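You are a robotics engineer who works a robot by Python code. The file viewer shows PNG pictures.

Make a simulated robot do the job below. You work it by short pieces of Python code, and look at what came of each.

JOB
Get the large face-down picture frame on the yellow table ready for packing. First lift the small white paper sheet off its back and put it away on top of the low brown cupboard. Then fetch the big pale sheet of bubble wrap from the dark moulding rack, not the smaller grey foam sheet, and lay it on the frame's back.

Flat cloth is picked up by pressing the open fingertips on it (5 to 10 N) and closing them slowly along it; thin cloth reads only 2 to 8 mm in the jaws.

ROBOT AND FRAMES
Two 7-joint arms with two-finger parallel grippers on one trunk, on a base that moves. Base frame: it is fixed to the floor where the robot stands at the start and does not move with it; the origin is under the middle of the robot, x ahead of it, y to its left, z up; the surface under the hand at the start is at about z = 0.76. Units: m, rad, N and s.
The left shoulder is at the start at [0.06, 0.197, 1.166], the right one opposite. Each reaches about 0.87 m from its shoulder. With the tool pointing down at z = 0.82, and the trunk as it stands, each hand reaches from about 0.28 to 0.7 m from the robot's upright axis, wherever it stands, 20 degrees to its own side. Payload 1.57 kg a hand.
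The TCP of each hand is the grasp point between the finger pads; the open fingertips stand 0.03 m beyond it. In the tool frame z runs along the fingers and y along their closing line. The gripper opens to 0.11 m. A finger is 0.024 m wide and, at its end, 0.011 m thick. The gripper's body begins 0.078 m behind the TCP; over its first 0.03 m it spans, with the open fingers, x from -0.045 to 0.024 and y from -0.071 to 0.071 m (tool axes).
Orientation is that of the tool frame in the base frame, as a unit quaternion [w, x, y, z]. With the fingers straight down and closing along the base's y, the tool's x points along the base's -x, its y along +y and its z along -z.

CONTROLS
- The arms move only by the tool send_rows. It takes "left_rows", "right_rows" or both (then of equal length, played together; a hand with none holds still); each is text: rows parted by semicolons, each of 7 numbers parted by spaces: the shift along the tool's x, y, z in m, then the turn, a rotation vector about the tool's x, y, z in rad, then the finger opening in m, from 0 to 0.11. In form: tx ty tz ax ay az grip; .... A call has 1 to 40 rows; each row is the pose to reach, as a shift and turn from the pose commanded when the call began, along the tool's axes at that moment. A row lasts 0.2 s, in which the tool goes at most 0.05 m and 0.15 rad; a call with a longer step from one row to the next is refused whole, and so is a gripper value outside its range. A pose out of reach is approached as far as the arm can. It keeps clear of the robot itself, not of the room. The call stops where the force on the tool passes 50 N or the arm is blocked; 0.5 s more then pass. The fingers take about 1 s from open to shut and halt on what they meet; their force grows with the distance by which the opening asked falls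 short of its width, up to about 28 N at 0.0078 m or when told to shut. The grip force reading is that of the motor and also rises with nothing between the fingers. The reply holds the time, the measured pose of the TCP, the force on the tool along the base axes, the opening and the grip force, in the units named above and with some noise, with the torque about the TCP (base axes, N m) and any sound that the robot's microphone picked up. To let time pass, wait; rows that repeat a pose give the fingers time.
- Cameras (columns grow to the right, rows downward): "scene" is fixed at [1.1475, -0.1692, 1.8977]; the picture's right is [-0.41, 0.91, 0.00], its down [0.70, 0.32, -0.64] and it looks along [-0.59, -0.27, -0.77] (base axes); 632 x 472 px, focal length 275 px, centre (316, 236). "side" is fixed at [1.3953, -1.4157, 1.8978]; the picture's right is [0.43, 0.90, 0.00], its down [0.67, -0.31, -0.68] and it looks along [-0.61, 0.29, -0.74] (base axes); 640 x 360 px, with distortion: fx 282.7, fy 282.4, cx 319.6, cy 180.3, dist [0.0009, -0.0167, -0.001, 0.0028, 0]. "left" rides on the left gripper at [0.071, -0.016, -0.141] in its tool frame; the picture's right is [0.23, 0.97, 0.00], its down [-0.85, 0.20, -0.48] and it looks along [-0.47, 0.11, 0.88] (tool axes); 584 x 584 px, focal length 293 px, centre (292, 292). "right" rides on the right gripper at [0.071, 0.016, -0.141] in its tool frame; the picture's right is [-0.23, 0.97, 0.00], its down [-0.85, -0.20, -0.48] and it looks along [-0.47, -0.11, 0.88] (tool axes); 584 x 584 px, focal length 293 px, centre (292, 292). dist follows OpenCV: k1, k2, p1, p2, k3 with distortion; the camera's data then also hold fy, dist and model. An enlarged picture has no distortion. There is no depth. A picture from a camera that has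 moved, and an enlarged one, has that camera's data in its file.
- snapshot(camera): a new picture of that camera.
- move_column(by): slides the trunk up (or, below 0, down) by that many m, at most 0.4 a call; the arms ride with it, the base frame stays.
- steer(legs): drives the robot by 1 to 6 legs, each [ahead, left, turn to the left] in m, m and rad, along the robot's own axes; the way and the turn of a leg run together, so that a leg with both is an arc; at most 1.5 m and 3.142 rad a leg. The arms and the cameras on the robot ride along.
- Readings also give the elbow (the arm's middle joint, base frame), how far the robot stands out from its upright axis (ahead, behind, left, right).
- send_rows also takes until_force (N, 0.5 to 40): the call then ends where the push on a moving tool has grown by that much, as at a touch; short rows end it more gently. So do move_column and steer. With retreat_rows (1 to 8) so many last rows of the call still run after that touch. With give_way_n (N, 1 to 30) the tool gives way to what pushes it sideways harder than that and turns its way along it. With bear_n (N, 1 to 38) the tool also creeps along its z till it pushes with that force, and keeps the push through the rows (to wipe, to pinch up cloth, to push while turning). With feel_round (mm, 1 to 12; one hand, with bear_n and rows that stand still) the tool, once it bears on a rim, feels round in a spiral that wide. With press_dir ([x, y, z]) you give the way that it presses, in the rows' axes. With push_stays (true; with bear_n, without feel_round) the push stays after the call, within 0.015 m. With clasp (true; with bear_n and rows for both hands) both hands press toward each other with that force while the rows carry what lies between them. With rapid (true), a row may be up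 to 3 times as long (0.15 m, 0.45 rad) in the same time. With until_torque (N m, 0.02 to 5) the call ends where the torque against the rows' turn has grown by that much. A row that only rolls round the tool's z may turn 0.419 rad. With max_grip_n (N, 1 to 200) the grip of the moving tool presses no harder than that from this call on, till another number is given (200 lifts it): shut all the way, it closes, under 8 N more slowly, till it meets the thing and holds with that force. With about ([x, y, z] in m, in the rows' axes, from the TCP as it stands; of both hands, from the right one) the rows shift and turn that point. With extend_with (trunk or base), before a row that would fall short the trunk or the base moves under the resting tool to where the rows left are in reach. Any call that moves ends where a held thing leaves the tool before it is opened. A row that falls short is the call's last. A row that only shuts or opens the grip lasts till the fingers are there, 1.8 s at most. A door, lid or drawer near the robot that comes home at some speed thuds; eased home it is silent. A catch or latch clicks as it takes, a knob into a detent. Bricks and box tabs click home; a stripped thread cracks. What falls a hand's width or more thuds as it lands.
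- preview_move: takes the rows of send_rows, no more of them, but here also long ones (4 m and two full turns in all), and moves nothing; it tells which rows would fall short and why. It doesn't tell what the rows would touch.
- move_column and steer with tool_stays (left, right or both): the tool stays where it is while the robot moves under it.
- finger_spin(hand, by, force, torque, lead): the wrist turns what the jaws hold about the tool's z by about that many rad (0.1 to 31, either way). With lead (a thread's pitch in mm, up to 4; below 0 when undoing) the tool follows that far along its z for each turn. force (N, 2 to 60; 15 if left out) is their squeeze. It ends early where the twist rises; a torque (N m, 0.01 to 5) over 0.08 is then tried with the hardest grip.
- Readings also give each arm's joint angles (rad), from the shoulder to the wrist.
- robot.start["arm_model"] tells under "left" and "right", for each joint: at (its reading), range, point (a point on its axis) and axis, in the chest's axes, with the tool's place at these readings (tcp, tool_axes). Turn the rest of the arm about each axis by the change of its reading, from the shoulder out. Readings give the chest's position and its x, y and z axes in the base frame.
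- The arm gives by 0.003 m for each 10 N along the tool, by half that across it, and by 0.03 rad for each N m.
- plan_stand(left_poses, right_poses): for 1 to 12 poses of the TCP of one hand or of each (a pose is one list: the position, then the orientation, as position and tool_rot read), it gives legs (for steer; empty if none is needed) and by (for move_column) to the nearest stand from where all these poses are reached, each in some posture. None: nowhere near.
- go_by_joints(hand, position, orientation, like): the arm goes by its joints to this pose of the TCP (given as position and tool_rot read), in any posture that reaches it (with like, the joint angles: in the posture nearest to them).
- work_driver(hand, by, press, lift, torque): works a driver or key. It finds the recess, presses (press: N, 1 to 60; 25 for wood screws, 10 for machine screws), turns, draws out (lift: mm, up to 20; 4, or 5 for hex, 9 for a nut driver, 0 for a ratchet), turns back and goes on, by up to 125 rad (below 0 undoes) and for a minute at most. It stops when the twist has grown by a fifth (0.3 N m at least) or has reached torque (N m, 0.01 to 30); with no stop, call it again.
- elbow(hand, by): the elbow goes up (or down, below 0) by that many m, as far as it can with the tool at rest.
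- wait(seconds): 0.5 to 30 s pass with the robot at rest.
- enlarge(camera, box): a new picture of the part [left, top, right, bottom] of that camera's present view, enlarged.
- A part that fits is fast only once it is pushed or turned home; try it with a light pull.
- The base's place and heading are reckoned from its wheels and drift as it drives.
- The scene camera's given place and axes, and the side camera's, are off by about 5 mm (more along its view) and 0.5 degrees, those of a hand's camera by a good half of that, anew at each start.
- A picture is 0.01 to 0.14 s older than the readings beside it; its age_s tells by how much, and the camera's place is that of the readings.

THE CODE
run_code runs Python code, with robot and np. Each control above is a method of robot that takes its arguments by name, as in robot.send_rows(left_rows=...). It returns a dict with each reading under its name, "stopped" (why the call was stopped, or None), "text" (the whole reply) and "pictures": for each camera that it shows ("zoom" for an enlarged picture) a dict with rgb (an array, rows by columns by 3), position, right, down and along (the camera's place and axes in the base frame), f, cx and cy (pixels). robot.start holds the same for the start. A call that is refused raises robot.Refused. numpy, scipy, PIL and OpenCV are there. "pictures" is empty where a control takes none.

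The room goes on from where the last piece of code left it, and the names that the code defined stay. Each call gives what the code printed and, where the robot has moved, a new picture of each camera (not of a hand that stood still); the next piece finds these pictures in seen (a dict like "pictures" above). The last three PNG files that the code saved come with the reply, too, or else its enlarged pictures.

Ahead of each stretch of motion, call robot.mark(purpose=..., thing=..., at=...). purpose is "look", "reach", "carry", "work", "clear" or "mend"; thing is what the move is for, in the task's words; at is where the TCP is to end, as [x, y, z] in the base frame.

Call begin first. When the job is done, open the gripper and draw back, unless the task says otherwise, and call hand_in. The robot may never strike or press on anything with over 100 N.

Request:
begin()

```text
The code runs in /workdir/runs/start0.
t: 0.0
left_position: [0.3687, 0.0947, 0.9708]
left_tool_rot: [-0.002, 0.001, 1.0, 0.001]
left_force: [0.5, 0.1, -0.5]
left_moment: [0.04, -0.02, 0.01]
left_width: 0.1098
left_grip_force: 0.0
left_joint angles: [-0.347, 0.291, -0.026, 2.262, 0.014, 0.586, 0.311]
left_elbow: [0.1751, 0.1533, 1.4535]
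right_position: [0.4154, -0.1751, 1.0293]
right_tool_rot: [-0.001, -0.001, 1.0, 0.0]
right_force: [0.5, -0.1, -0.1]
right_moment: [0.01, 0.03, 0.01]
right_width: 0.11
right_grip_force: 0.0
right_joint angles: [-0.126, 0.229, -0.066, 2.101, 0.021, 0.812, 0.047]
right_elbow: [0.1651, -0.1846, 1.4601]
trunk travel left (down, up): [-0.661, 0.329]
robot x, y, heading: [0.0007, 0.0009, 0.0]
stands out: [0.46, 0.318, 0.293, 0.294]
chest position: [0.0022, 0.0005, 1.1648]
chest axes: [[1.0, 0.0, -0.0017], [0.0, 1.0, 0.0002], [0.0017, -0.0002, 1.0]]
at 0 s; pictures: scene, right, left, side
```

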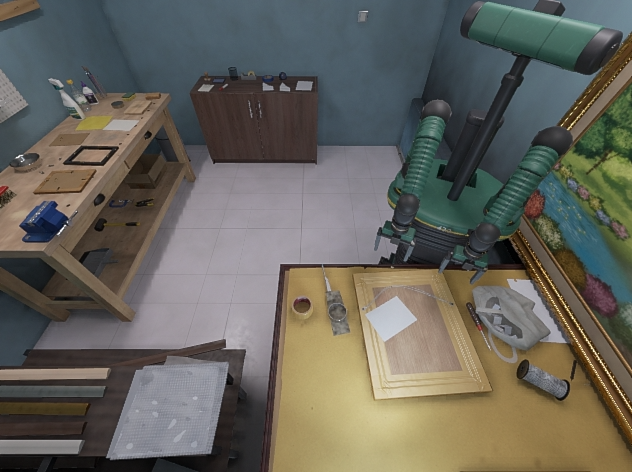

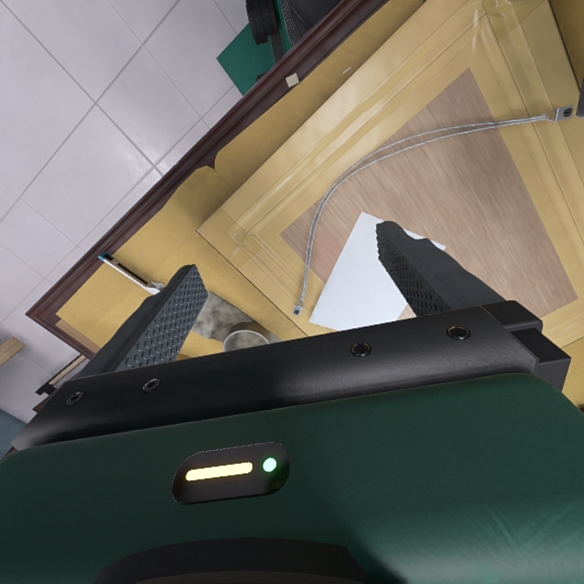

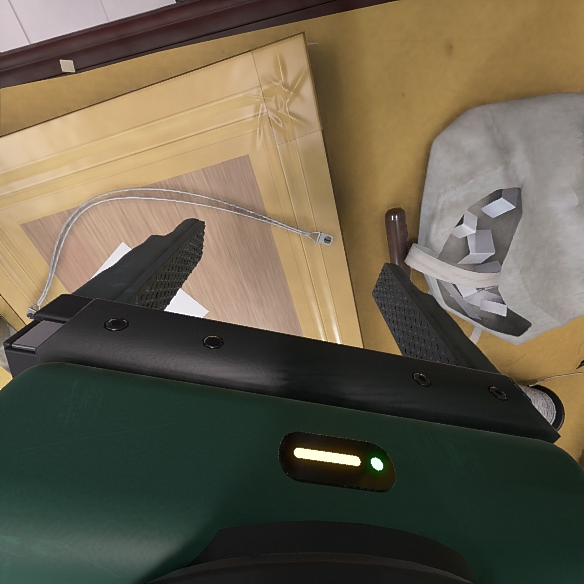

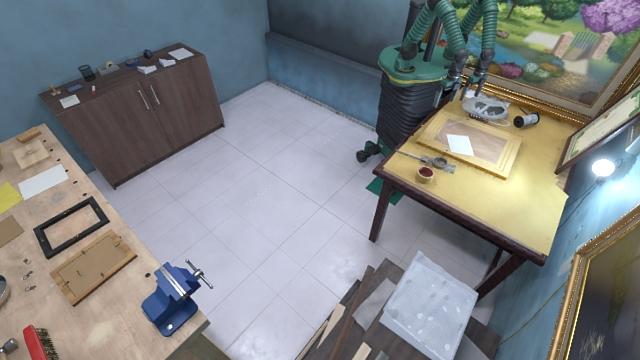

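```python
import numpy as np, cv2
from PIL import Image
S=robot.start
print(S.keys())
for k,p in S['pictures'].items():
    print(k,{a:(b if a!='rgb' else b.shape) for a,b in p.items()})
print(S['arm_model'])
z1=robot.enlarge(camera='scene',box=[340,255,500,405])
z2=robot.enlarge(camera='scene',box=[90,330,260,472])
z3=robot.enlarge(camera='scene',box=[180,50,330,170])
print(z1['text'])
print({a:(b if a!='rgb' else b.shape) for a,b in z1['pictures']['zoom'].items()})
```

```text
dict_keys(['stopped', 'text', 't', 'left_position', 'left_tool_rot', 'left_force', 'left_moment', 'left_width', 'left_grip_force', 'left_joint angles', 'left_elbow', 'right_position', 'right_tool_rot', 'right_force', 'right_moment', 'right_width', 'right_grip_force', 'right_joint angles', 'right_elbow', 'trunk travel left (down, up)', 'robot x, y, heading', 'stands out', 'chest position', 'chest axes', 'pictures', 'arm_model'])
scene {'position': array([ 1.1475, -0.1692,  1.8977]), 'right': array([-0.4147,  0.9099,  0.    ]), 'down': array([ 0.6961,  0.3173, -0.6441]), 'along': array([-0.5861, -0.2671, -0.765 ]), 'f': 275.1, 'cx': 316.0, 'cy': 236.0, 'age_s': 0.036, 'rgb': (472, 632, 3)}
right {'position': array([ 0.3435, -0.1577,  1.1696]), 'right': array([2.274e-01, 9.738e-01, 2.000e-04]), 'down': array([ 0.8558, -0.2   ,  0.4772]), 'along': array([ 0.4647, -0.1083, -0.8788]), 'f': 292.9, 'cx': 292.0, 'cy': 292.0, 'age_s': 0.049, 'rgb': (584, 584, 3)}
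left {'position': array([0.2968, 0.0791, 1.111 ]), 'right': array([-2.278e-01,  9.737e-01,  1.000e-04]), 'down': array([0.8553, 0.2001, 0.4779]), 'along': array([ 0.4653,  0.109 , -0.8784]), 'f': 292.9, 'cx': 292.0, 'cy': 292.0, 'age_s': 0.048, 'rgb': (584, 584, 3)}
side {'position': array([ 1.3953, -1.4157,  1.8978]), 'right': array([0.4265, 0.9045, 0.    ]), 'down': array([ 0.6652, -0.3136, -0.6776]), 'along': array([-0.6129,  0.289 , -0.7354]), 'f': 282.7, 'cx': 319.6, 'cy': 180.3, 'fy': 282.4, 'dist': array([ 0.0009, -0.0167, -0.001 ,  0.0028,  0.    ]), 'model': 'radial', 'age_s': 0.033, 'rgb': (360, 640, 3)}
{'left': {'at': [-0.34662, 0.29182, -0.02601, 2.26264, 0.01326, 0.58661, 0.31067], 'range': [[-2.25147, 2.25147], [-0.31416, 2.70526], [-2.56563, 2.56563], [0.03491, 2.56563], [-2.86234, 2.86234], [-2.00713, 2.00713], [-3.00197, 3.00197]], 'point': [[0.0582, 0.1974, -0.099], [0.0581, 0.1974, 0.001], [0.0831, 0.1883, 0.0903], [0.1739, 0.1564, 0.2885], [0.2542, 0.1301, 0.2259], [0.3655, 0.0945, 0.0509], [0.3657, 0.0945, -0.0191]], 'axis': [[-0.0017, 0.0002, 1.0], [0.3397, 0.9405, 0.0004], [-0.2689, 0.0976, -0.9582], [0.3162, 0.9487, 0.0079], [-0.529, 0.1694, 0.8316], [0.3057, 0.9521, 0.0005], [-0.0023, 0.0002, 1.0]], 'slides': [False, False, False, False, False, False, False], 'tcp': [0.3661, 0.0945, -0.1921], 'tool_axes': [[-1.0, 0.0001, -0.0023], [0.0001, 1.0, -0.0002], [0.0023, -0.0002, -1.0]]}, 'right': {'at': [-0.12531, 0.22934, -0.0665, 2.10068, 0.02059, 0.81158, 0.04643], 'range': [[-2.25147, 2.25147], [-0.31416, 2.70526], [-2.56563, 2.56563], [0.03491, 2.56563], [-2.86234, 2.86234], [-2.00713, 2.00713], [-3.00197, 3.00197]], 'point': [[0.0582, -0.197, -0.0989], [0.0581, -0.197, 0.0011], [0.0789, -0.1943, 0.0918], [0.1622, -0.1862, 0.2957], [0.2584, -0.181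, 0.2535], [0.4111, -0.1739, 0.109], [0.4113, -0.174, 0.039]], 'axis': [[0.0017, -0.0002, -1.0], [-0.125, 0.9922, -0.0004], [0.224, 0.0286, 0.9742], [-0.0605, 0.998, -0.0154], [0.7261, 0.0334, -0.6867], [-0.0464, 0.9989, -0.0004], [0.0023, -0.0003, -1.0]], 'slides': [False, False, False, False, False, False, False], 'tcp': [0.4117, -0.174, -0.134], 'tool_axes': [[-1.0, 0.0, -0.0023], [0.0, 1.0, -0.0003], [0.0023, -0.0003, -1.0]]}}
3.15 times; it has an f, cx and cy of its own
{'position': array([ 1.1475, -0.1692,  1.8977]), 'right': array([-0.4147,  0.9099,  0.    ]), 'down': array([ 0.6961,  0.3173, -0.6441]), 'along': array([-0.5861, -0.2671, -0.765 ]), 'f': 865.7, 'cx': -11.3, 'cy': -59.8, 'age_s': 0.036, 'rgb': (472, 632, 3)}
at 0 s; pictures: 002_zoom.png, 003_zoom.png, 004_zoom.png
```

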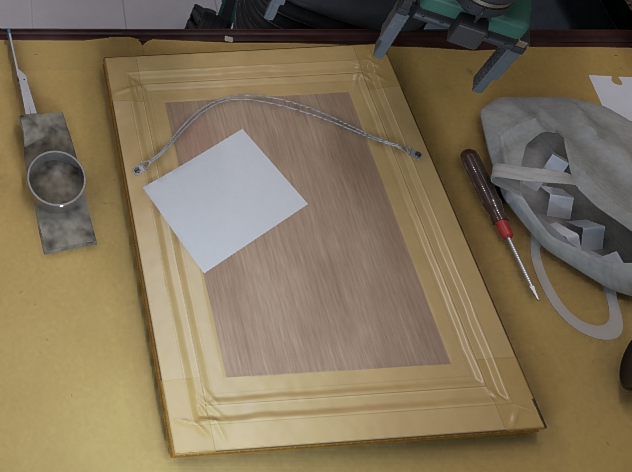

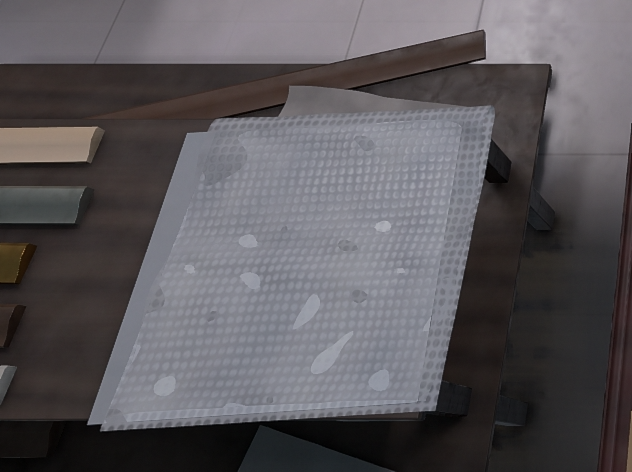

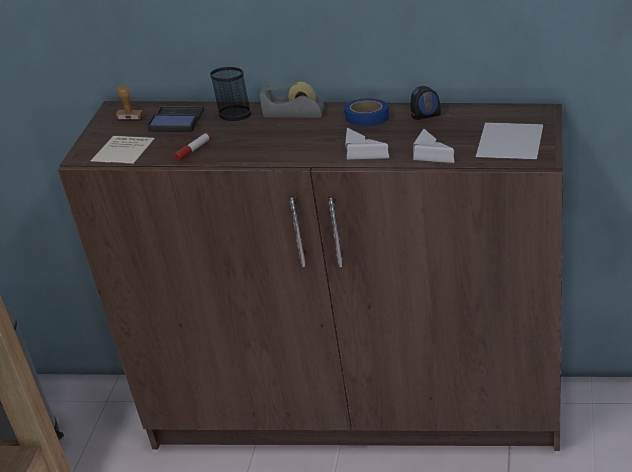

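```python
z4=robot.enlarge(camera='side',box=[400,90,560,200])
z5=robot.enlarge(camera='side',box=[330,235,520,360])
z6=robot.enlarge(camera='side',box=[30,30,230,140])
for z in (z4,z5,z6): print({a:(b if a!='rgb' else b.shape) for a,b in z['pictures']['zoom'].items()})
```

```text
{'position': array([ 1.3953, -1.4157,  1.8978]), 'right': array([0.4265, 0.9045, 0.    ]), 'down': array([ 0.6652, -0.3136, -0.6776]), 'along': array([-0.6129,  0.289 , -0.7354]), 'f': 916.2, 'cx': -200.3, 'cy': 293.6, 'age_s': 0.033, 'rgb': (358, 640, 3)}
{'position': array([ 1.3953, -1.4157,  1.8978]), 'right': array([0.4265, 0.9045, 0.    ]), 'down': array([ 0.6652, -0.3136, -0.6776]), 'along': array([-0.6129,  0.289 , -0.7354]), 'f': 795.7, 'cx': 21.7, 'cy': -154.3, 'age_s': 0.033, 'rgb': (358, 640, 3)}
{'position': array([ 1.3953, -1.4157,  1.8978]), 'right': array([0.4265, 0.9045, 0.    ]), 'down': array([ 0.6652, -0.3136, -0.6776]), 'along': array([-0.6129,  0.289 , -0.7354]), 'f': 851.0, 'cx': 910.3, 'cy': 474.9, 'age_s': 0.033, 'rgb': (358, 640, 3)}
at 0 s; pictures: 005_zoom.png, 006_zoom.png, 007_zoom.png
```

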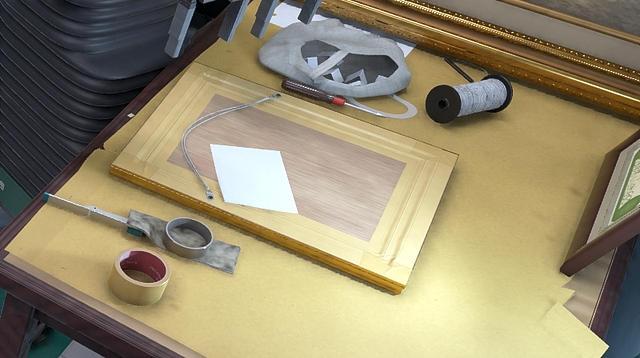

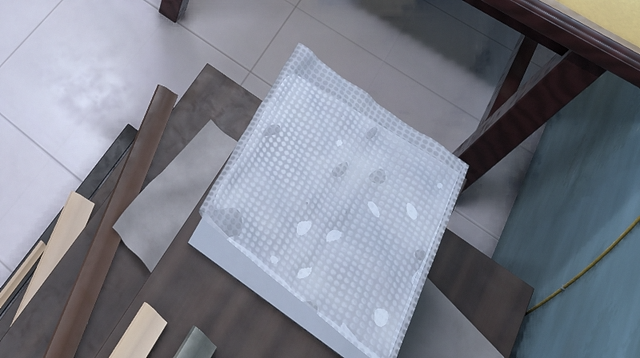

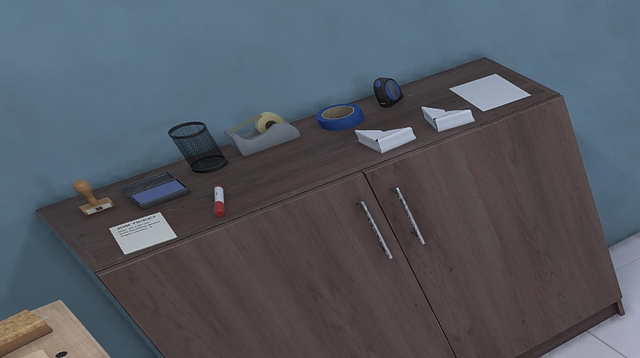

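```python
np.set_printoptions(precision=4,suppress=True)
def ray(c,u,v):
    if 'dist' in c:
        K=np.array([[c['f'],0,c['cx']],[0,c['fy'],c['cy']],[0,0,1]])
        x,y=cv2.undistortPoints(np.array([[[u,v]]],float),K,np.array(c['dist']))[0,0]
    else:
        x=(u-c['cx'])/c['f'];y=(v-c['cy'])/c['f']
    d=np.array(c['along'])+x*np.array(c['right'])+y*np.array(c['down'])
    return np.array(c['position']),d/np.linalg.norm(d)
def onz(c,u,v,z):
    o,d=ray(c,u,v);return o+d*(z-o[2])/d[2]
def tri(*obs):
    A=np.zeros((3,3));b=np.zeros(3);R=[]
    for c,u,v in obs:
        o,d=ray(c,u,v);M=np.eye(3)-np.outer(d,d);A+=M;b+=M@o;R.append((o,M))
    p=np.linalg.solve(A,b)
    return p,round(float(max(np.linalg.norm(M@(p-o)) for o,M in R)),4)
def proj(c,p):
    d=np.array(p)-c['position'];z=d@c['along']
    return np.array([c['cx']+c['f']*(d@c['right'])/z,c['cy']+c.get('fy',c['f'])*(d@c['down'])/z])
Z=[None]+[z['pictures']['zoom'] for z in (z1,z2,z3,z4,z5,z6)]
P0=S['pictures']
print('paper')
for a,b in [((242,129),(210,144)),((308,204),(280,151)),((205,273),(298,213)),((143,187),(224,201))]:
    print(tri((Z[1],*a),(Z[4],*b)))
print(tri((Z[1],242,129),(Z[4],210,144),(P0['right'],362,211),(P0['left'],123,242)))
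print(tri((P0['right'],362,211),(P0['left'],123,242)))
print(tri((Z[1],143,187),(Z[4],224,201),(P0['right'],309,321)))
print('frame')
for a,b in [((104,58),(194,62)),((545,428),(459,154)),((173,455),(406,286))]:
    print(tri((Z[1],*a),(Z[4],*b)))
print(tri((Z[1],104,58),(Z[4],111,163)),tri((Z[1],382,43),(Z[4],194,62)))
print('wrap')
for a,b in [((494,106),(299,43)),((436,410),(468,166)),((212,119),(200,211))]:
    print(tri((Z[2],*a),(Z[5],*b)))
print('board',tri((Z[2],187,133),(Z[5],188,242)))
print('foam',tri((Z[2],290,86),(Z[5],113,226)))
print('shelf',tri((Z[2],551,65),(Z[5],207,63)))
print('mould',tri((Z[2],486,31),(Z[5],159,85)))
print('cupboard')
for a,b in [((104,101),(36,209)),((561,104),(485,57)),((562,169),(562,95)),((60,166),(96,272)),((485,123),(449,88)),((543,124),(495,74)),((537,159),(531,95)),((476,157),(483,111))]:
    print(tri((Z[3],*a),(Z[6],*b)))
```

```text
paper
(array([ 0.4548, -0.0858,  0.7807]), 0.0063)
(array([0.5284, 0.0222, 0.7805]), 0.0059)
(array([ 0.6751, -0.0794,  0.7796]), 0.006)
(array([ 0.6005, -0.1874,  0.7884]), 0.0067)
(array([ 0.4533, -0.0871,  0.78  ]), 0.0075)
(array([ 0.4521, -0.0885,  0.7805]), 0.0001)
(array([ 0.601 , -0.1888,  0.7894]), 0.0071)
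frame
(array([ 0.5471, -0.2855,  1.0399]), 0.0437)
(array([0.6865, 0.3196, 0.786 ]), 0.0068)
(array([ 0.889 , -0.0585,  0.785 ]), 0.006)
(array([ 0.4272, -0.3047,  0.7879]), 0.0075) (array([0.2259, 0.0737, 0.7859]), 0.0059)
wrap
(array([ 0.9771, -0.6682,  0.616 ]), 0.0063)
(array([ 1.2653, -0.544 ,  0.589 ]), 0.0077)
(array([ 1.1436, -0.9909,  0.6225]), 0.0066)
board (array([ 1.1693, -1.0241,  0.5968]), 0.0074)
foam (array([ 1.0542, -1.0682,  0.389 ]), 0.0093)
shelf (array([ 0.8501, -0.7225,  0.3584]), 0.0096)
mould (array([ 0.8531, -0.8456,  0.3734]), 0.0081)
cupboard
(array([-1.1722, -2.5225,  0.8118]), 0.0167)
(array([-1.6707, -1.4379,  0.8062]), 0.0196)
(array([-1.3002, -1.2678,  0.8059]), 0.0148)
(array([-0.8112, -2.3551,  0.8092]), 0.0138)
(array([-1.4743, -1.5611,  0.8076]), 0.0194)
(array([-1.5334, -1.4261,  0.8044]), 0.0179)
(array([-1.335 , -1.3496,  0.8047]), 0.0173)
(array([-1.2842, -1.489 ,  0.8048]), 0.0174)
at 0 s; pictures: none, as the robot has not moved
```

```python
z7=robot.enlarge(camera='scene',box=[355,280,435,350])
z8=robot.enlarge(camera='right',box=[270,170,470,350])
z9=robot.enlarge(camera='side',box=[425,120,500,170])
Z+= [z['pictures']['zoom'] for z in (z7,z8,z9)]
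```

```text
at 0 s; pictures: 008_zoom.png, 009_zoom.png, 010_zoom.png
```

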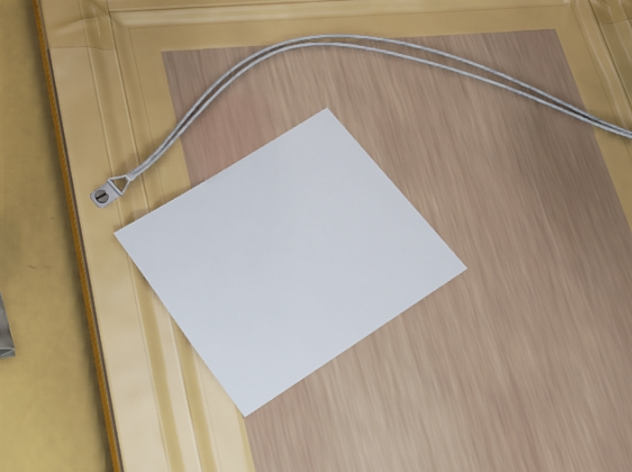

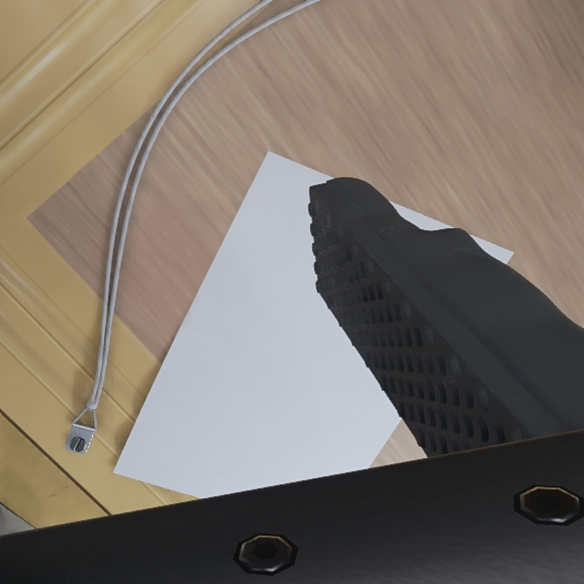

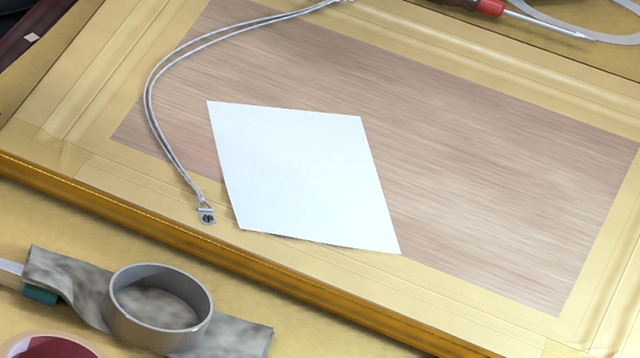

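```python
th=np.arctan2(0.4147,0.9099)
EU=np.array([np.cos(th),np.sin(th),0]);EV=np.array([-np.sin(th),np.cos(th),0])
def uv(p): return np.array([np.dot(p[:2],EU[:2]),np.dot(p[:2],EV[:2])]+list(p[2:3]))
def xy(u,v,z=0): return u*EU+v*EV+np.array([0,0,z])
def ortho(c,z,ur,vr,res,grid=0.1):
    us=np.arange(ur[0],ur[1],res);vs=np.arange(vr[0],vr[1],res)
    U,V=np.meshgrid(us,vs,indexing='ij')
    P=U[...,None]*EU+V[...,None]*EV+np.array([0,0,z])-c['position']
    zz=P@c['along'];x=P@c['right']/zz;y=P@c['down']/zz
    if 'dist' in c:
        k1,k2,p1,p2,k3=c['dist'];r2=x*x+y*y;k=1+k1*r2+k2*r2*r2
        x,y=x*k+2*p1*x*y+p2*(r2+2*x*x),y*k+p1*(r2+2*y*y)+2*p2*x*y
    mx=(c['cx']+c['f']*x).astype(np.float32);my=(c['cy']+c.get('fy',c['f'])*y).astype(np.float32)
    mx[zz<=0]=-1
    im=cv2.remap(np.ascontiguousarray(c['rgb']),mx,my,cv2.INTER_CUBIC)
    if grid:
        ov=im.copy()
        for g in np.arange(np.ceil(ur[0]/grid),ur[1]/grid):
            r=int(round((g*grid-ur[0])/res));cv2.line(ov,(0,r),(im.shape[1],r),(255,0,0),1)
        for g in np.arange(np.ceil(vr[0]/grid),vr[1]/grid):
            r=int(round((g*grid-vr[0])/res));cv2.line(ov,(r,0),(r,im.shape[0]),(255,0,0),1)
        im=cv2.addWeighted(ov,0.3,im,0.7,0)
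        for g in np.arange(np.ceil(ur[0]/grid),ur[1]/grid):
            r=int(round((g*grid-ur[0])/res));cv2.putText(im,'u%.2f'%(g*grid),(0,r),0,0.35,(255,255,0),1)
        for g in np.arange(np.ceil(vr[0]/grid),vr[1]/grid):
            r=int(round((g*grid-vr[0])/res));cv2.putText(im,'v%.2f'%(g*grid),(r,10),0,0.35,(255,255,0),1)
    return im
def save(im,n): Image.fromarray(im).save(n)
a=ortho(P0['scene'],0,(-2.4,1.4),(-2.6,1.2),0.006,0.5)
b=ortho(P0['side'],0,(-2.4,1.4),(-2.6,1.2),0.006,0.5)
save(np.hstack([a,b]),'floor.png')
a=ortho(Z[3],0.807,(-2.25,-1.6),(-1.9,-0.5),0.0014,0.1)
b=ortho(Z[6],0.807,(-2.25,-1.6),(-1.9,-0.5),0.0014,0.1)
save(np.vstack([a,b]),'cup.png')
a=ortho(Z[2],0.6,(0.4,1.15),(-1.6,-0.85),0.0012,0.1)
b=ortho(Z[5],0.6,(0.4,1.15),(-1.6,-0.85),0.0012,0.1)
save(np.hstack([a,b]),'wrap.png')
```

```text
at 0 s; pictures: floor.png, cup.png, wrap.png
```

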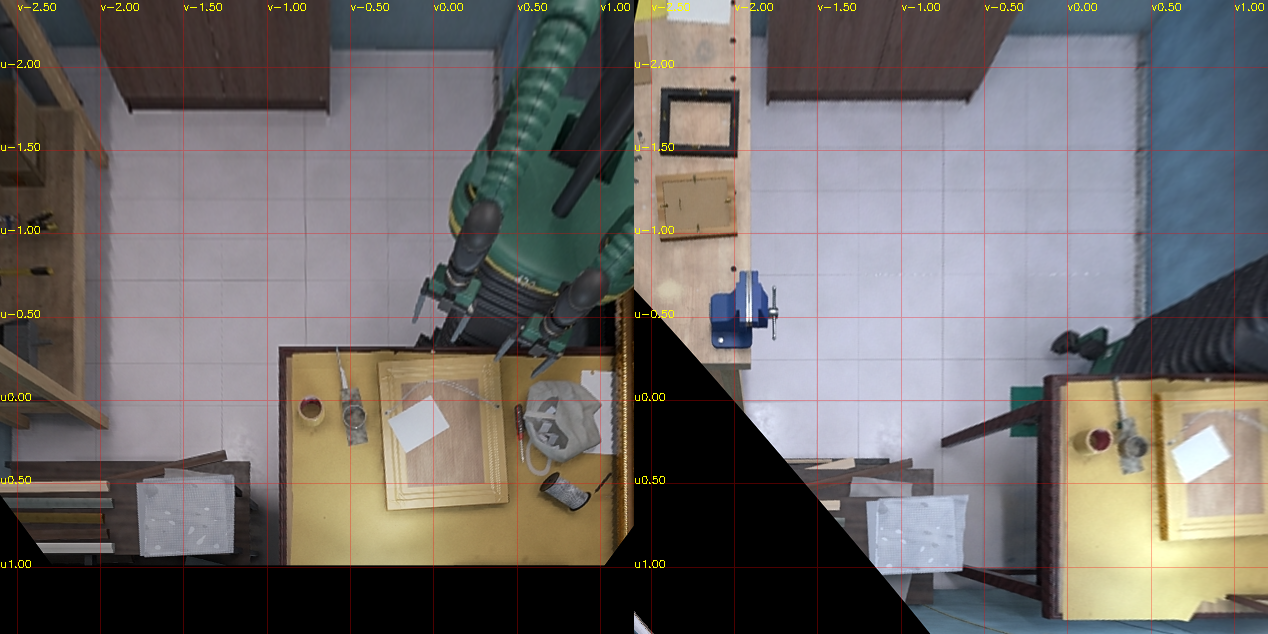

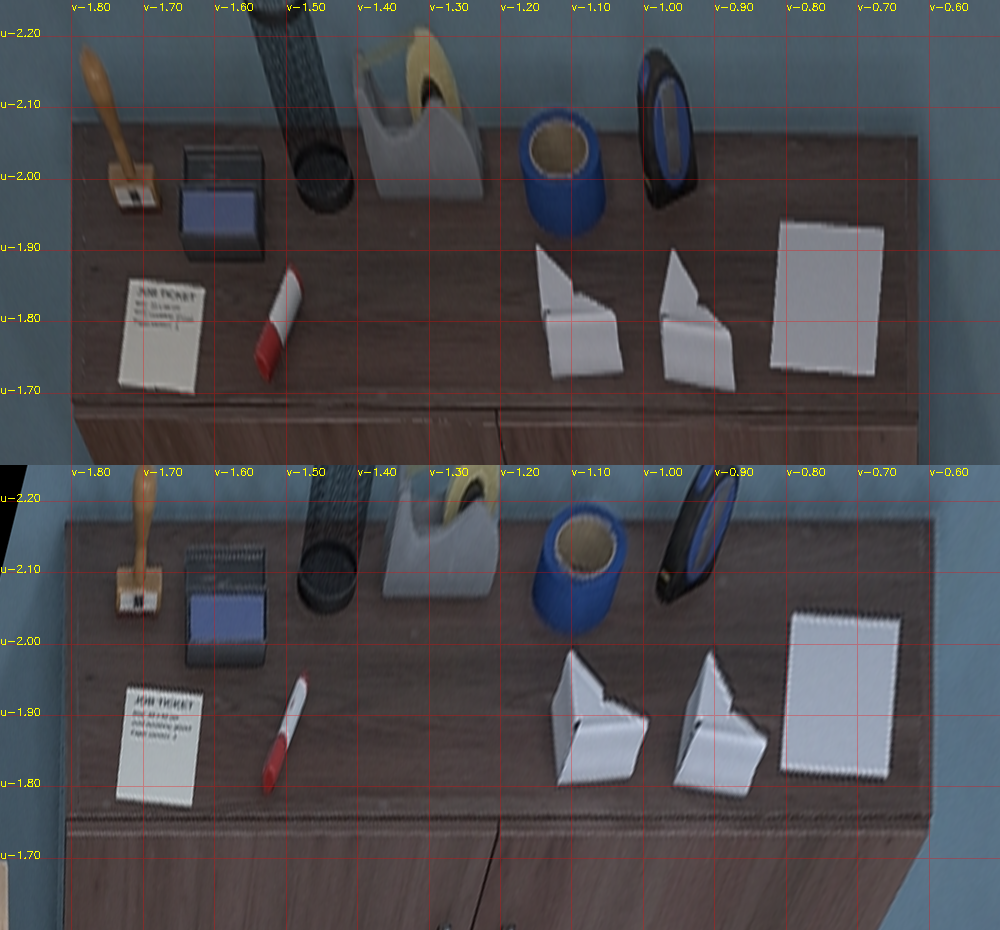

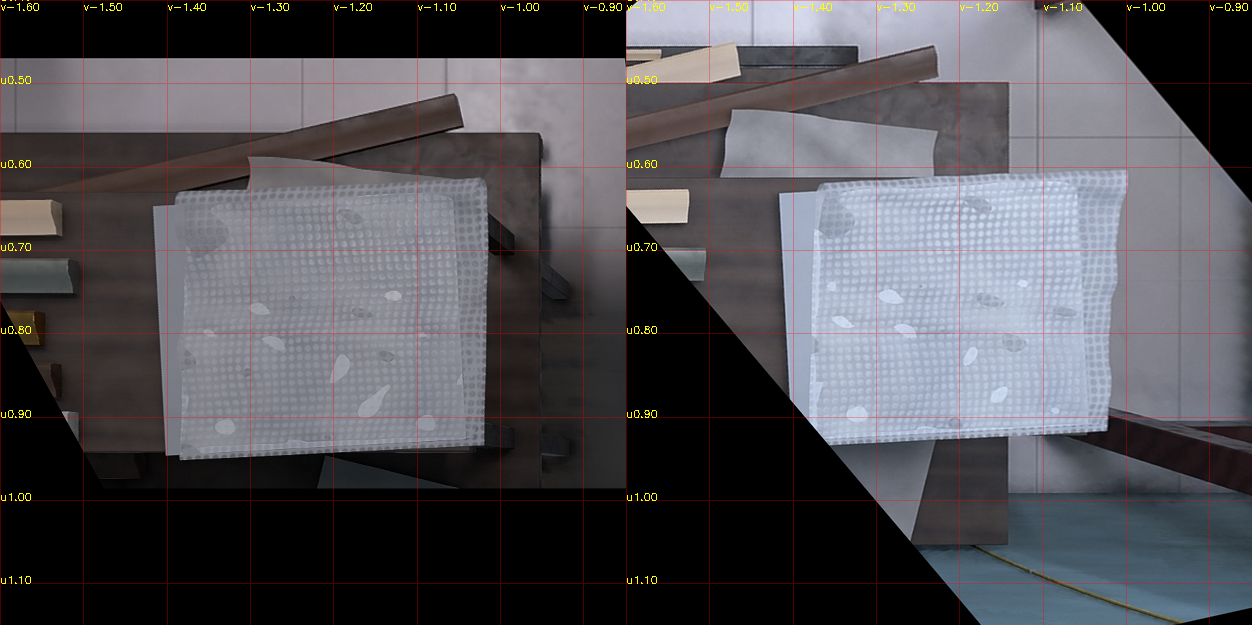

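```python
z10=robot.enlarge(camera='side',box=[365,245,445,325])
z11=robot.enlarge(camera='side',box=[405,245,485,325])
z12=robot.enlarge(camera='scene',box=[125,335,250,410])
Z+= [z['pictures']['zoom'] for z in (z10,z11,z12)]
```

```text
at 0 s; pictures: 011_zoom.png, 012_zoom.png, 013_zoom.png
```

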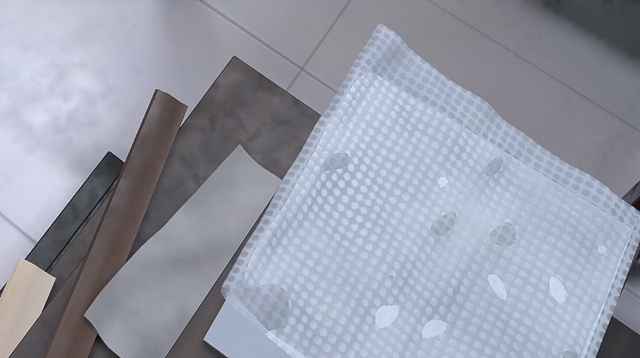

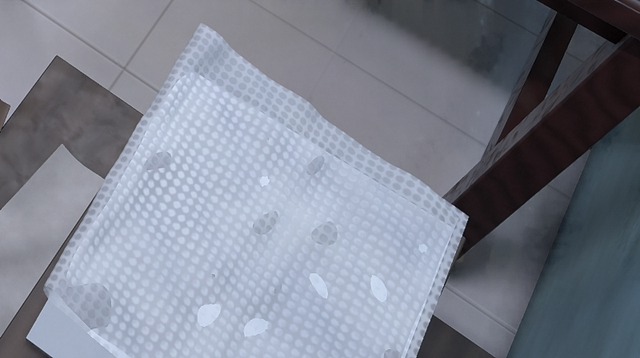

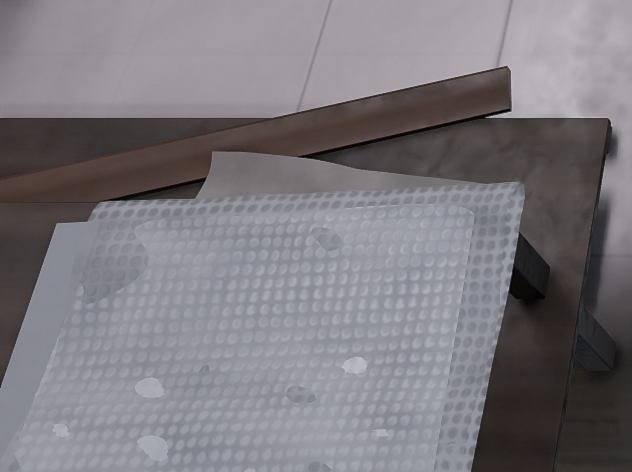

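```python
z13=robot.enlarge(camera='side',box=[330,110,470,250])
z14=robot.enlarge(camera='side',box=[280,240,430,360])
z15=robot.enlarge(camera='scene',box=[90,400,260,472])
Z+= [z['pictures']['zoom'] for z in (z13,z14,z15)]
```

```text
at 0 s; pictures: 014_zoom.png, 015_zoom.png, 016_zoom.png
```

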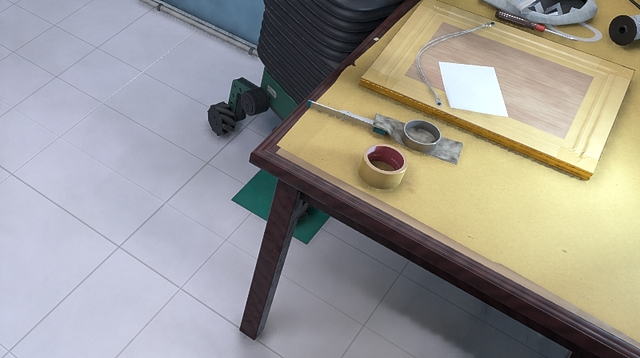

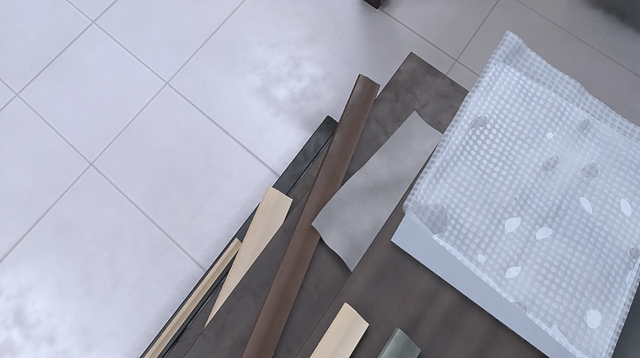

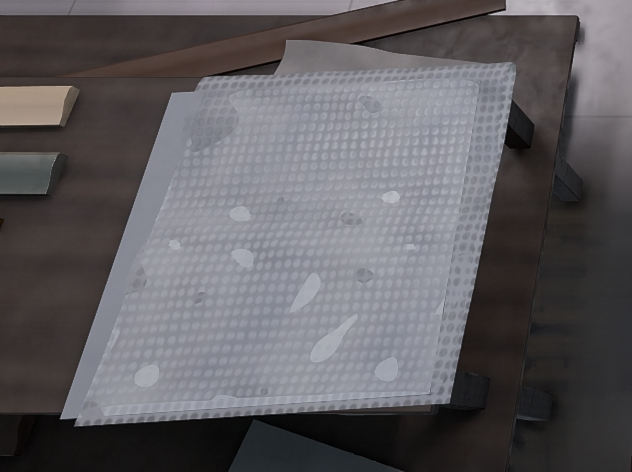

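```python
def zoom(cam,box): return robot.enlarge(camera=cam,box=[int(b) for b in box])['pictures']['zoom']
fa=zoom('scene',[150,140,410,335]);fb=zoom('side',[110,80,400,330])
def enh(im):
    g=cv2.cvtColor(im,cv2.COLOR_RGB2GRAY).astype(np.float32)
    h=cv2.GaussianBlur(g,(0,0),0.8)-cv2.GaussianBlur(g,(0,0),6)
    return np.clip(128+h*10,0,255).astype(np.uint8)
a=ortho(fa,0,(-1.9,0.5),(-2.0,0.0),0.003,0)
b=ortho(fb,0,(-1.9,0.5),(-2.0,0.0),0.003,0)
save(np.hstack([enh(a),enh(b)]),'floor.png')
```

```text
at 0 s; pictures: floor.png
```

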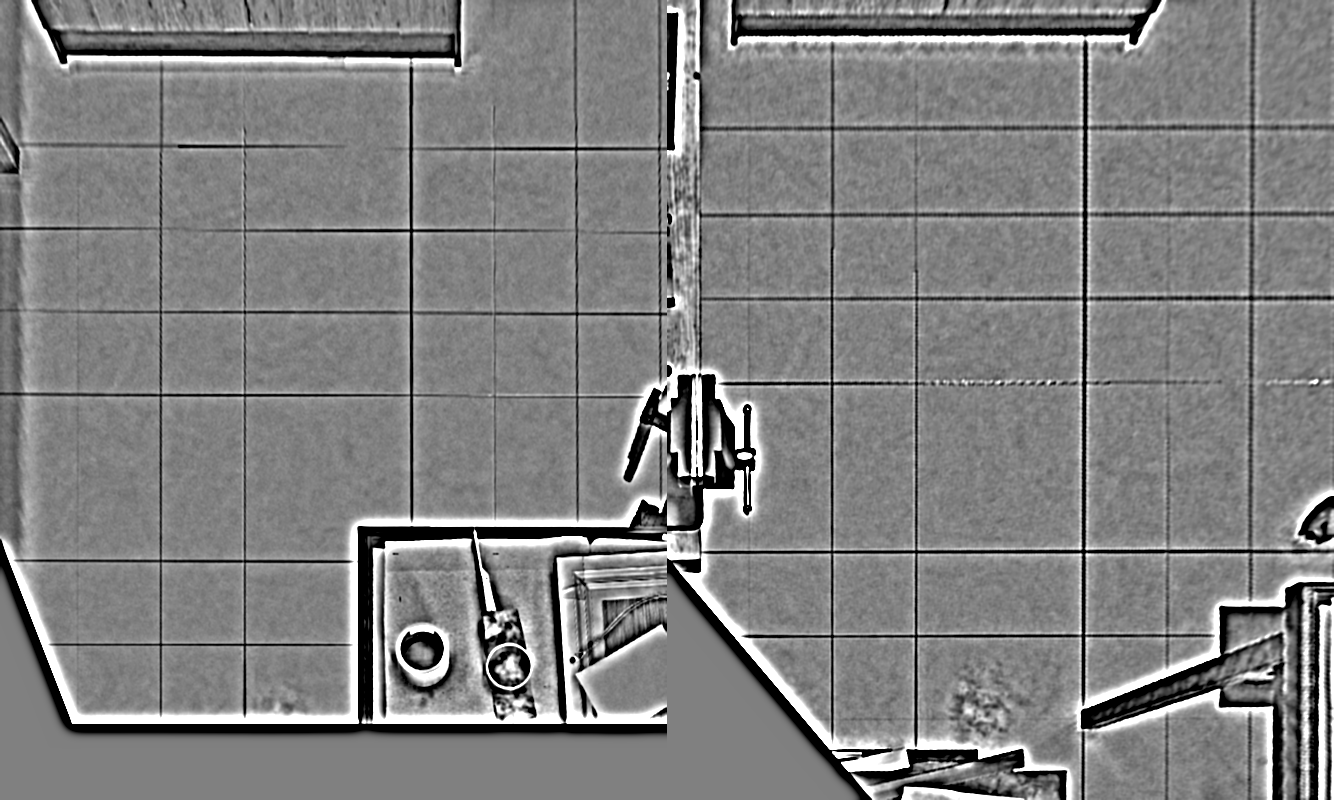

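```python
from scipy.optimize import least_squares
from scipy.spatial.transform import Rotation as Rot
def hp(im):
    g=cv2.cvtColor(im,cv2.COLOR_RGB2GRAY).astype(np.float32)
    return cv2.GaussianBlur(g,(0,0),0.8)-cv2.GaussianBlur(g,(0,0),6)
ha,hb=hp(a),hp(b)
def refine(h,c,r):
    pc=h[r-25:r+26,c-5:c+6].mean(0);pr=h[r-5:r+6,c-25:c+26].mean(1)
    def sub(p):
        i=np.argmin(p[1:-1])+1;return i-5+0.5*(p[i-1]-p[i+1])/(p[i-1]-2*p[i]+p[i+1])
    return c+sub(pc),r+sub(pr)
ca={0:161,1:245,3:411,5:577};cb={0:833-667,1:917-667,3:1085-667,5:1252-667}
ra={0:147,1:230,2:312,3:395,5:561,6:644};rb={0:128,1:214,2:298,3:383,5:551,6:635}
tiles=[]
for i in ra:
    for j in ca:
        if not(i>=5 and j>=3):
            c,r=refine(ha,ca[j],ra[i]);p=xy(-1.9+r*0.003,-2+c*0.003,0);tiles.append(('scene',i,j,p-fa['position']))
        if not(i==6 and j==5):
            c,r=refine(hb,cb[j],rb[i]);p=xy(-1.9+r*0.003,-2+c*0.003,0);tiles.append(('side',i,j,p-fb['position']))
def ob(n,c,u,v): return (n,ray(c,u,v)[1])
pts={
'pA':[ob('scene',Z[7],327,107.5),ob('side',Z[9],206.5,100),ob('right',Z[8],268,151),ob('left',P0['left'],123,241.5)],
'pB':[ob('scene',Z[7],467,268),ob('side',Z[9],360,116),ob('right',Z[8],514,252.5),ob('left',P0['left'],209,310)],
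'pC':[ob('scene',Z[7],246,417),ob('side',Z[9],401,254)],
'pD':[ob('scene',Z[7],113.5,233),ob('side',Z[9],239,228),ob('right',Z[8],113.5,472.5)],
'screw1':[ob('scene',Z[7],101,196),ob('side',Z[9],207,217),ob('right',Z[8],78.5,443.5)],
'in1':[ob('scene',Z[7],161.5,51.5),ob('side',Z[9],110,139),ob('right',Z[8],27,217),ob('left',P0['left'],19,224)],
'in2':[ob('scene',Z[7],555,29),ob('side',Z[4],216,93),ob('right',P0['right'],469,68),ob('left',P0['left'],248,154)],
'in3':[ob('scene',Z[1],451,363),ob('side',Z[4],407,163),ob('right',P0['right'],578,299)],
'in4':[ob('scene',Z[1],226,377),ob('side',Z[9],558,318)],
'screw2':[ob('scene',Z[1],418,155),ob('side',Z[4],278,95),ob('right',P0['right'],567,112),ob('left',P0['left'],327,240)],
'tag':[ob('scene',Z[1],229,39),ob('side',Z[9],31,37),ob('right',P0['right'],293,80),ob('left',P0['left'],67.5,66)],
'shelf':[ob('scene',Z[12],610,118.5),ob('side',Z[10],234,55)],
'board':[ob('scene',Z[12],56,223),ob('side',Z[10],204,340)],
'foam':[ob('scene',Z[12],213,151.5),ob('side',Z[10],84,315)],
}
for k,(aa,bb) in enumerate([((104,101),(36,209)),((561,104),(485,57)),((485,123),(449,88)),((543,124),(495,74)),((537,159),(531,95)),((476,157),(483,111))]):
    pts['c%d'%k]=[ob('scene',Z[3],*aa),ob('side',Z[6],*bb)]
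names=['scene','side','right','left'];keys=list(pts)
def tri2(obs,cams):
    A=np.zeros((3,3));b=np.zeros(3)
    for n,d in obs:
        o,R=cams[n];d=R@d;M=np.eye(3)-np.outer(d,d);A+=M;b+=M@o
    return np.linalg.solve(A,b)
def unpack(x): return {n:(P0[n]['position']+x[6*i:6*i+3],Rot.from_rotvec(x[6*i+3:6*i+6]).as_matrix()) for i,n in enumerate(names)}
def res(x):
    cams=unpack(x);r=[]
    for i,n in enumerate(names):
        s=1 if i<2 else 0.55
        r+=list(x[6*i:6*i+3]/(0.005*s))+list(x[6*i+3:6*i+6]/(0.007*s))
    u0,v0,dt,sp=x[24:28];r.append((sp)/0.002)
    Rz=Rot.from_rotvec([0,0,dt]).as_matrix()
    def e(n,d,p,sg):
        o,R=cams[n];q=p-o;return list(np.cross(R@d/np.linalg.norm(d),q/np.linalg.norm(q))/sg)
    for n,i,j,d in tiles:
        r+=e(n,d,Rz@xy(-1.48+u0+(0.25+sp)*i,-1.51+v0+(0.25+sp)*j,0),0.0007)
    for k in keys:
        p=tri2(pts[k],cams)
        for n,d in pts[k]: r+=e(n,d,p,0.0008 if n in('scene','side') else 0.0025)
    return np.array(r)
sol=least_squares(res,np.zeros(28),loss='soft_l1')
print(sol.x[:24].reshape(4,6),sol.x[24:],np.sqrt(np.mean(sol.fun**2)),np.abs(sol.fun).max())
CAL=unpack(sol.x)
for k in keys:
    p=tri2(pts[k],CAL);print(k,p,uv(p))
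def cal(c,n):
    c=dict(c);o,R=CAL[n];c['position']=o
    for k in('right','down','along'):c[k]=R@c[k]
    return c
```

```text
[[ 0.0009 -0.0054 -0.0026  0.0042  0.0081  0.0032]
 [ 0.0003 -0.0052  0.0007  0.0049 -0.008   0.0036]
 [-0.0003  0.0015 -0.0014 -0.0001  0.0013  0.0012]
 [-0.      0.0009  0.0003  0.0013 -0.0006  0.0008]] [-0.0066 -0.0014  0.0058  0.0003] 0.4221169384396931 3.2728355212533318
pA [ 0.4515 -0.0872  0.7812] [ 0.3747 -0.2666  0.7812]
pB [0.5247 0.0204 0.7811] [ 0.4859 -0.1991  0.7811]
pC [ 0.6734 -0.081   0.7809] [ 0.5792 -0.3529  0.7809]
pD [ 0.6    -0.1889  0.7895] [ 0.4676 -0.4207  0.7895]
screw1 [ 0.5786 -0.2035  0.789 ] [ 0.4421 -0.4251  0.789 ]
in1 [ 0.4571 -0.2003  0.781 ] [ 0.3329 -0.3719  0.781 ]
in2 [0.3261 0.041  0.7814] [ 0.3137 -0.0979  0.7814]
in3 [0.6549 0.2149 0.7836] [ 0.685  -0.0761  0.7836]
in4 [ 0.7821 -0.0252  0.7821] [ 0.7012 -0.3472  0.7821]
screw2 [0.3921 0.1441 0.7888] [ 0.4166 -0.0315  0.7888]
tag [ 0.2911 -0.1432  0.7583] [ 0.2055 -0.2511  0.7583]
shelf [ 0.8487 -0.7208  0.3552] [ 0.4734 -1.0079  0.3552]
board [ 1.1702 -1.0229  0.5896] [ 0.6406 -1.4161  0.5896]
foam [ 1.0544 -1.068   0.3783] [ 0.5165 -1.4091  0.3783]
c0 [-1.1753 -2.5378  0.7981] [-2.1219 -1.8218  0.7981]
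c1 [-1.6796 -1.4509  0.7975] [-2.1301 -0.6237  0.7975]
c2 [-1.4817 -1.5738  0.7984] [-2.001  -0.8176  0.7984]
c3 [-1.5412 -1.4384  0.7959] [-1.999  -0.6697  0.7959]
c4 [-1.3421 -1.361   0.7967] [-1.7856 -0.6818  0.7967]
c5 [-1.2905 -1.5006  0.7962] [-1.7966 -0.8303  0.7962]
at 0 s; pictures: none, as the robot has not moved
```

```python
nm={1:'scene',2:'scene',3:'scene',4:'side',5:'side',6:'side',7:'scene',8:'right',9:'side',10:'side',11:'side',12:'scene',13:'side',14:'side',15:'scene'}
C={k:cal(Z[k],n) for k,n in nm.items()}
SC=cal(P0['scene'],'scene');SD=cal(P0['side'],'side')
def T(n,*o):
    p,e=tri(*o);print(n,uv(p),e)
T('wrap fr+v',(C[15],515,63),(C[11],202,24))
T('wrap back+v',(C[15],448,403),(C[11],469,216))
T('wrap fr-v',(C[15],199,78),(C[11],45,289))
T('blob1',(C[15],391,197),(C[11],264,181))
T('blob2',(C[15],240,214),(C[11],208,315))
T('blob3',(C[15],243,258),(C[11],256,328))
T('blob4',(C[15],351,218),(C[11],265,223))
T('blob5',(C[15],365,275),(C[11],324,234))
T('blob6',(C[15],370,104),(C[11],158,161))
T('inner corner',(C[15],477,83),(C[11],193,73))
T('table corner',(SC,279,264),(C[13],250,153))
print('leg foot',uv(onz(C[13],240,330,0)),uv(onz(C[13],255,341,0)))
for z in(0.03,0.06,0.1): print('plate',z,onz(C[13],231,199,z),onz(C[13],307,244,z))
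for z in(0.0,0.1,0.15): print('rack low',z,uv(onz(C[14],328,115,z)),uv(onz(C[14],140,357,z)),uv(onz(C[14],272,187,z)))
T('mould',(C[12],508,67),(C[10],157,89))
a=ortho(C[3],0.798,(-2.25,-1.6),(-1.9,-0.5),0.0014,0.1)
b=ortho(C[6],0.798,(-2.25,-1.6),(-1.9,-0.5),0.0014,0.1)
save(np.vstack([a,b]),'cup.png')
a=ortho(C[2],0.6,(0.4,1.15),(-1.6,-0.85),0.0012,0.1)
b=ortho(C[5],0.6,(0.4,1.15),(-1.6,-0.85),0.0012,0.1)
save(np.hstack([a,b]),'wrap.png')
a=ortho(SC,0.77,(0.0,1.15),(-0.9,0.6),0.0022,0.1)
b=ortho(SD,0.77,(0.0,1.15),(-0.9,0.6),0.0022,0.1)
save(np.hstack([a,b]),'table.png')
```

```text
wrap fr+v [ 0.6126 -1.0115  0.6131] 0.0011
wrap back+v [ 0.9263 -1.0174  0.5916] 0.0001
wrap fr-v [ 0.631  -1.3752  0.6154] 0.0004
blob1 [ 0.7477 -1.1243  0.5957] 0.0003
blob2 [ 0.7648 -1.2846  0.5962] 0.0003
blob3 [ 0.8058 -1.2654  0.597 ] 0.0004
blob4 [ 0.7679 -1.1632  0.5934] 0.0005
blob5 [ 0.8195 -1.1328  0.5909] 0.0001
blob6 [ 0.6524 -1.1768  0.5938] 0.0002
inner corner [ 0.6307 -1.0585  0.5913] 0.0027
table corner [ 0.1859 -0.8146  0.754 ] 0.0006
leg foot [ 0.2467 -0.7627  0.    ] [ 0.3011 -0.7647  0.    ]
plate 0.03 [ 0.1045 -0.363   0.03  ] [ 0.3735 -0.2392  0.03  ]
plate 0.06 [ 0.1252 -0.38    0.06  ] [ 0.3899 -0.2582  0.06  ]
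plate 0.1 [ 0.1528 -0.4026  0.1   ] [ 0.4118 -0.2835  0.1   ]
rack low 0.0 [ 0.3643 -1.0749  0.    ] [ 0.367  -1.7079  0.    ] [ 0.3651 -1.2886  0.    ]
rack low 0.1 [ 0.3809 -1.1169  0.1   ] [ 0.3835 -1.7165  0.1   ] [ 0.3817 -1.3193  0.1   ]
rack low 0.15 [ 0.3893 -1.1379  0.15  ] [ 0.3918 -1.7209  0.15  ] [ 0.39   -1.3346  0.15  ]
mould [ 0.4253 -1.1235  0.3727] 0.0005
at 0 s; pictures: cup.png, wrap.png, table.png
```

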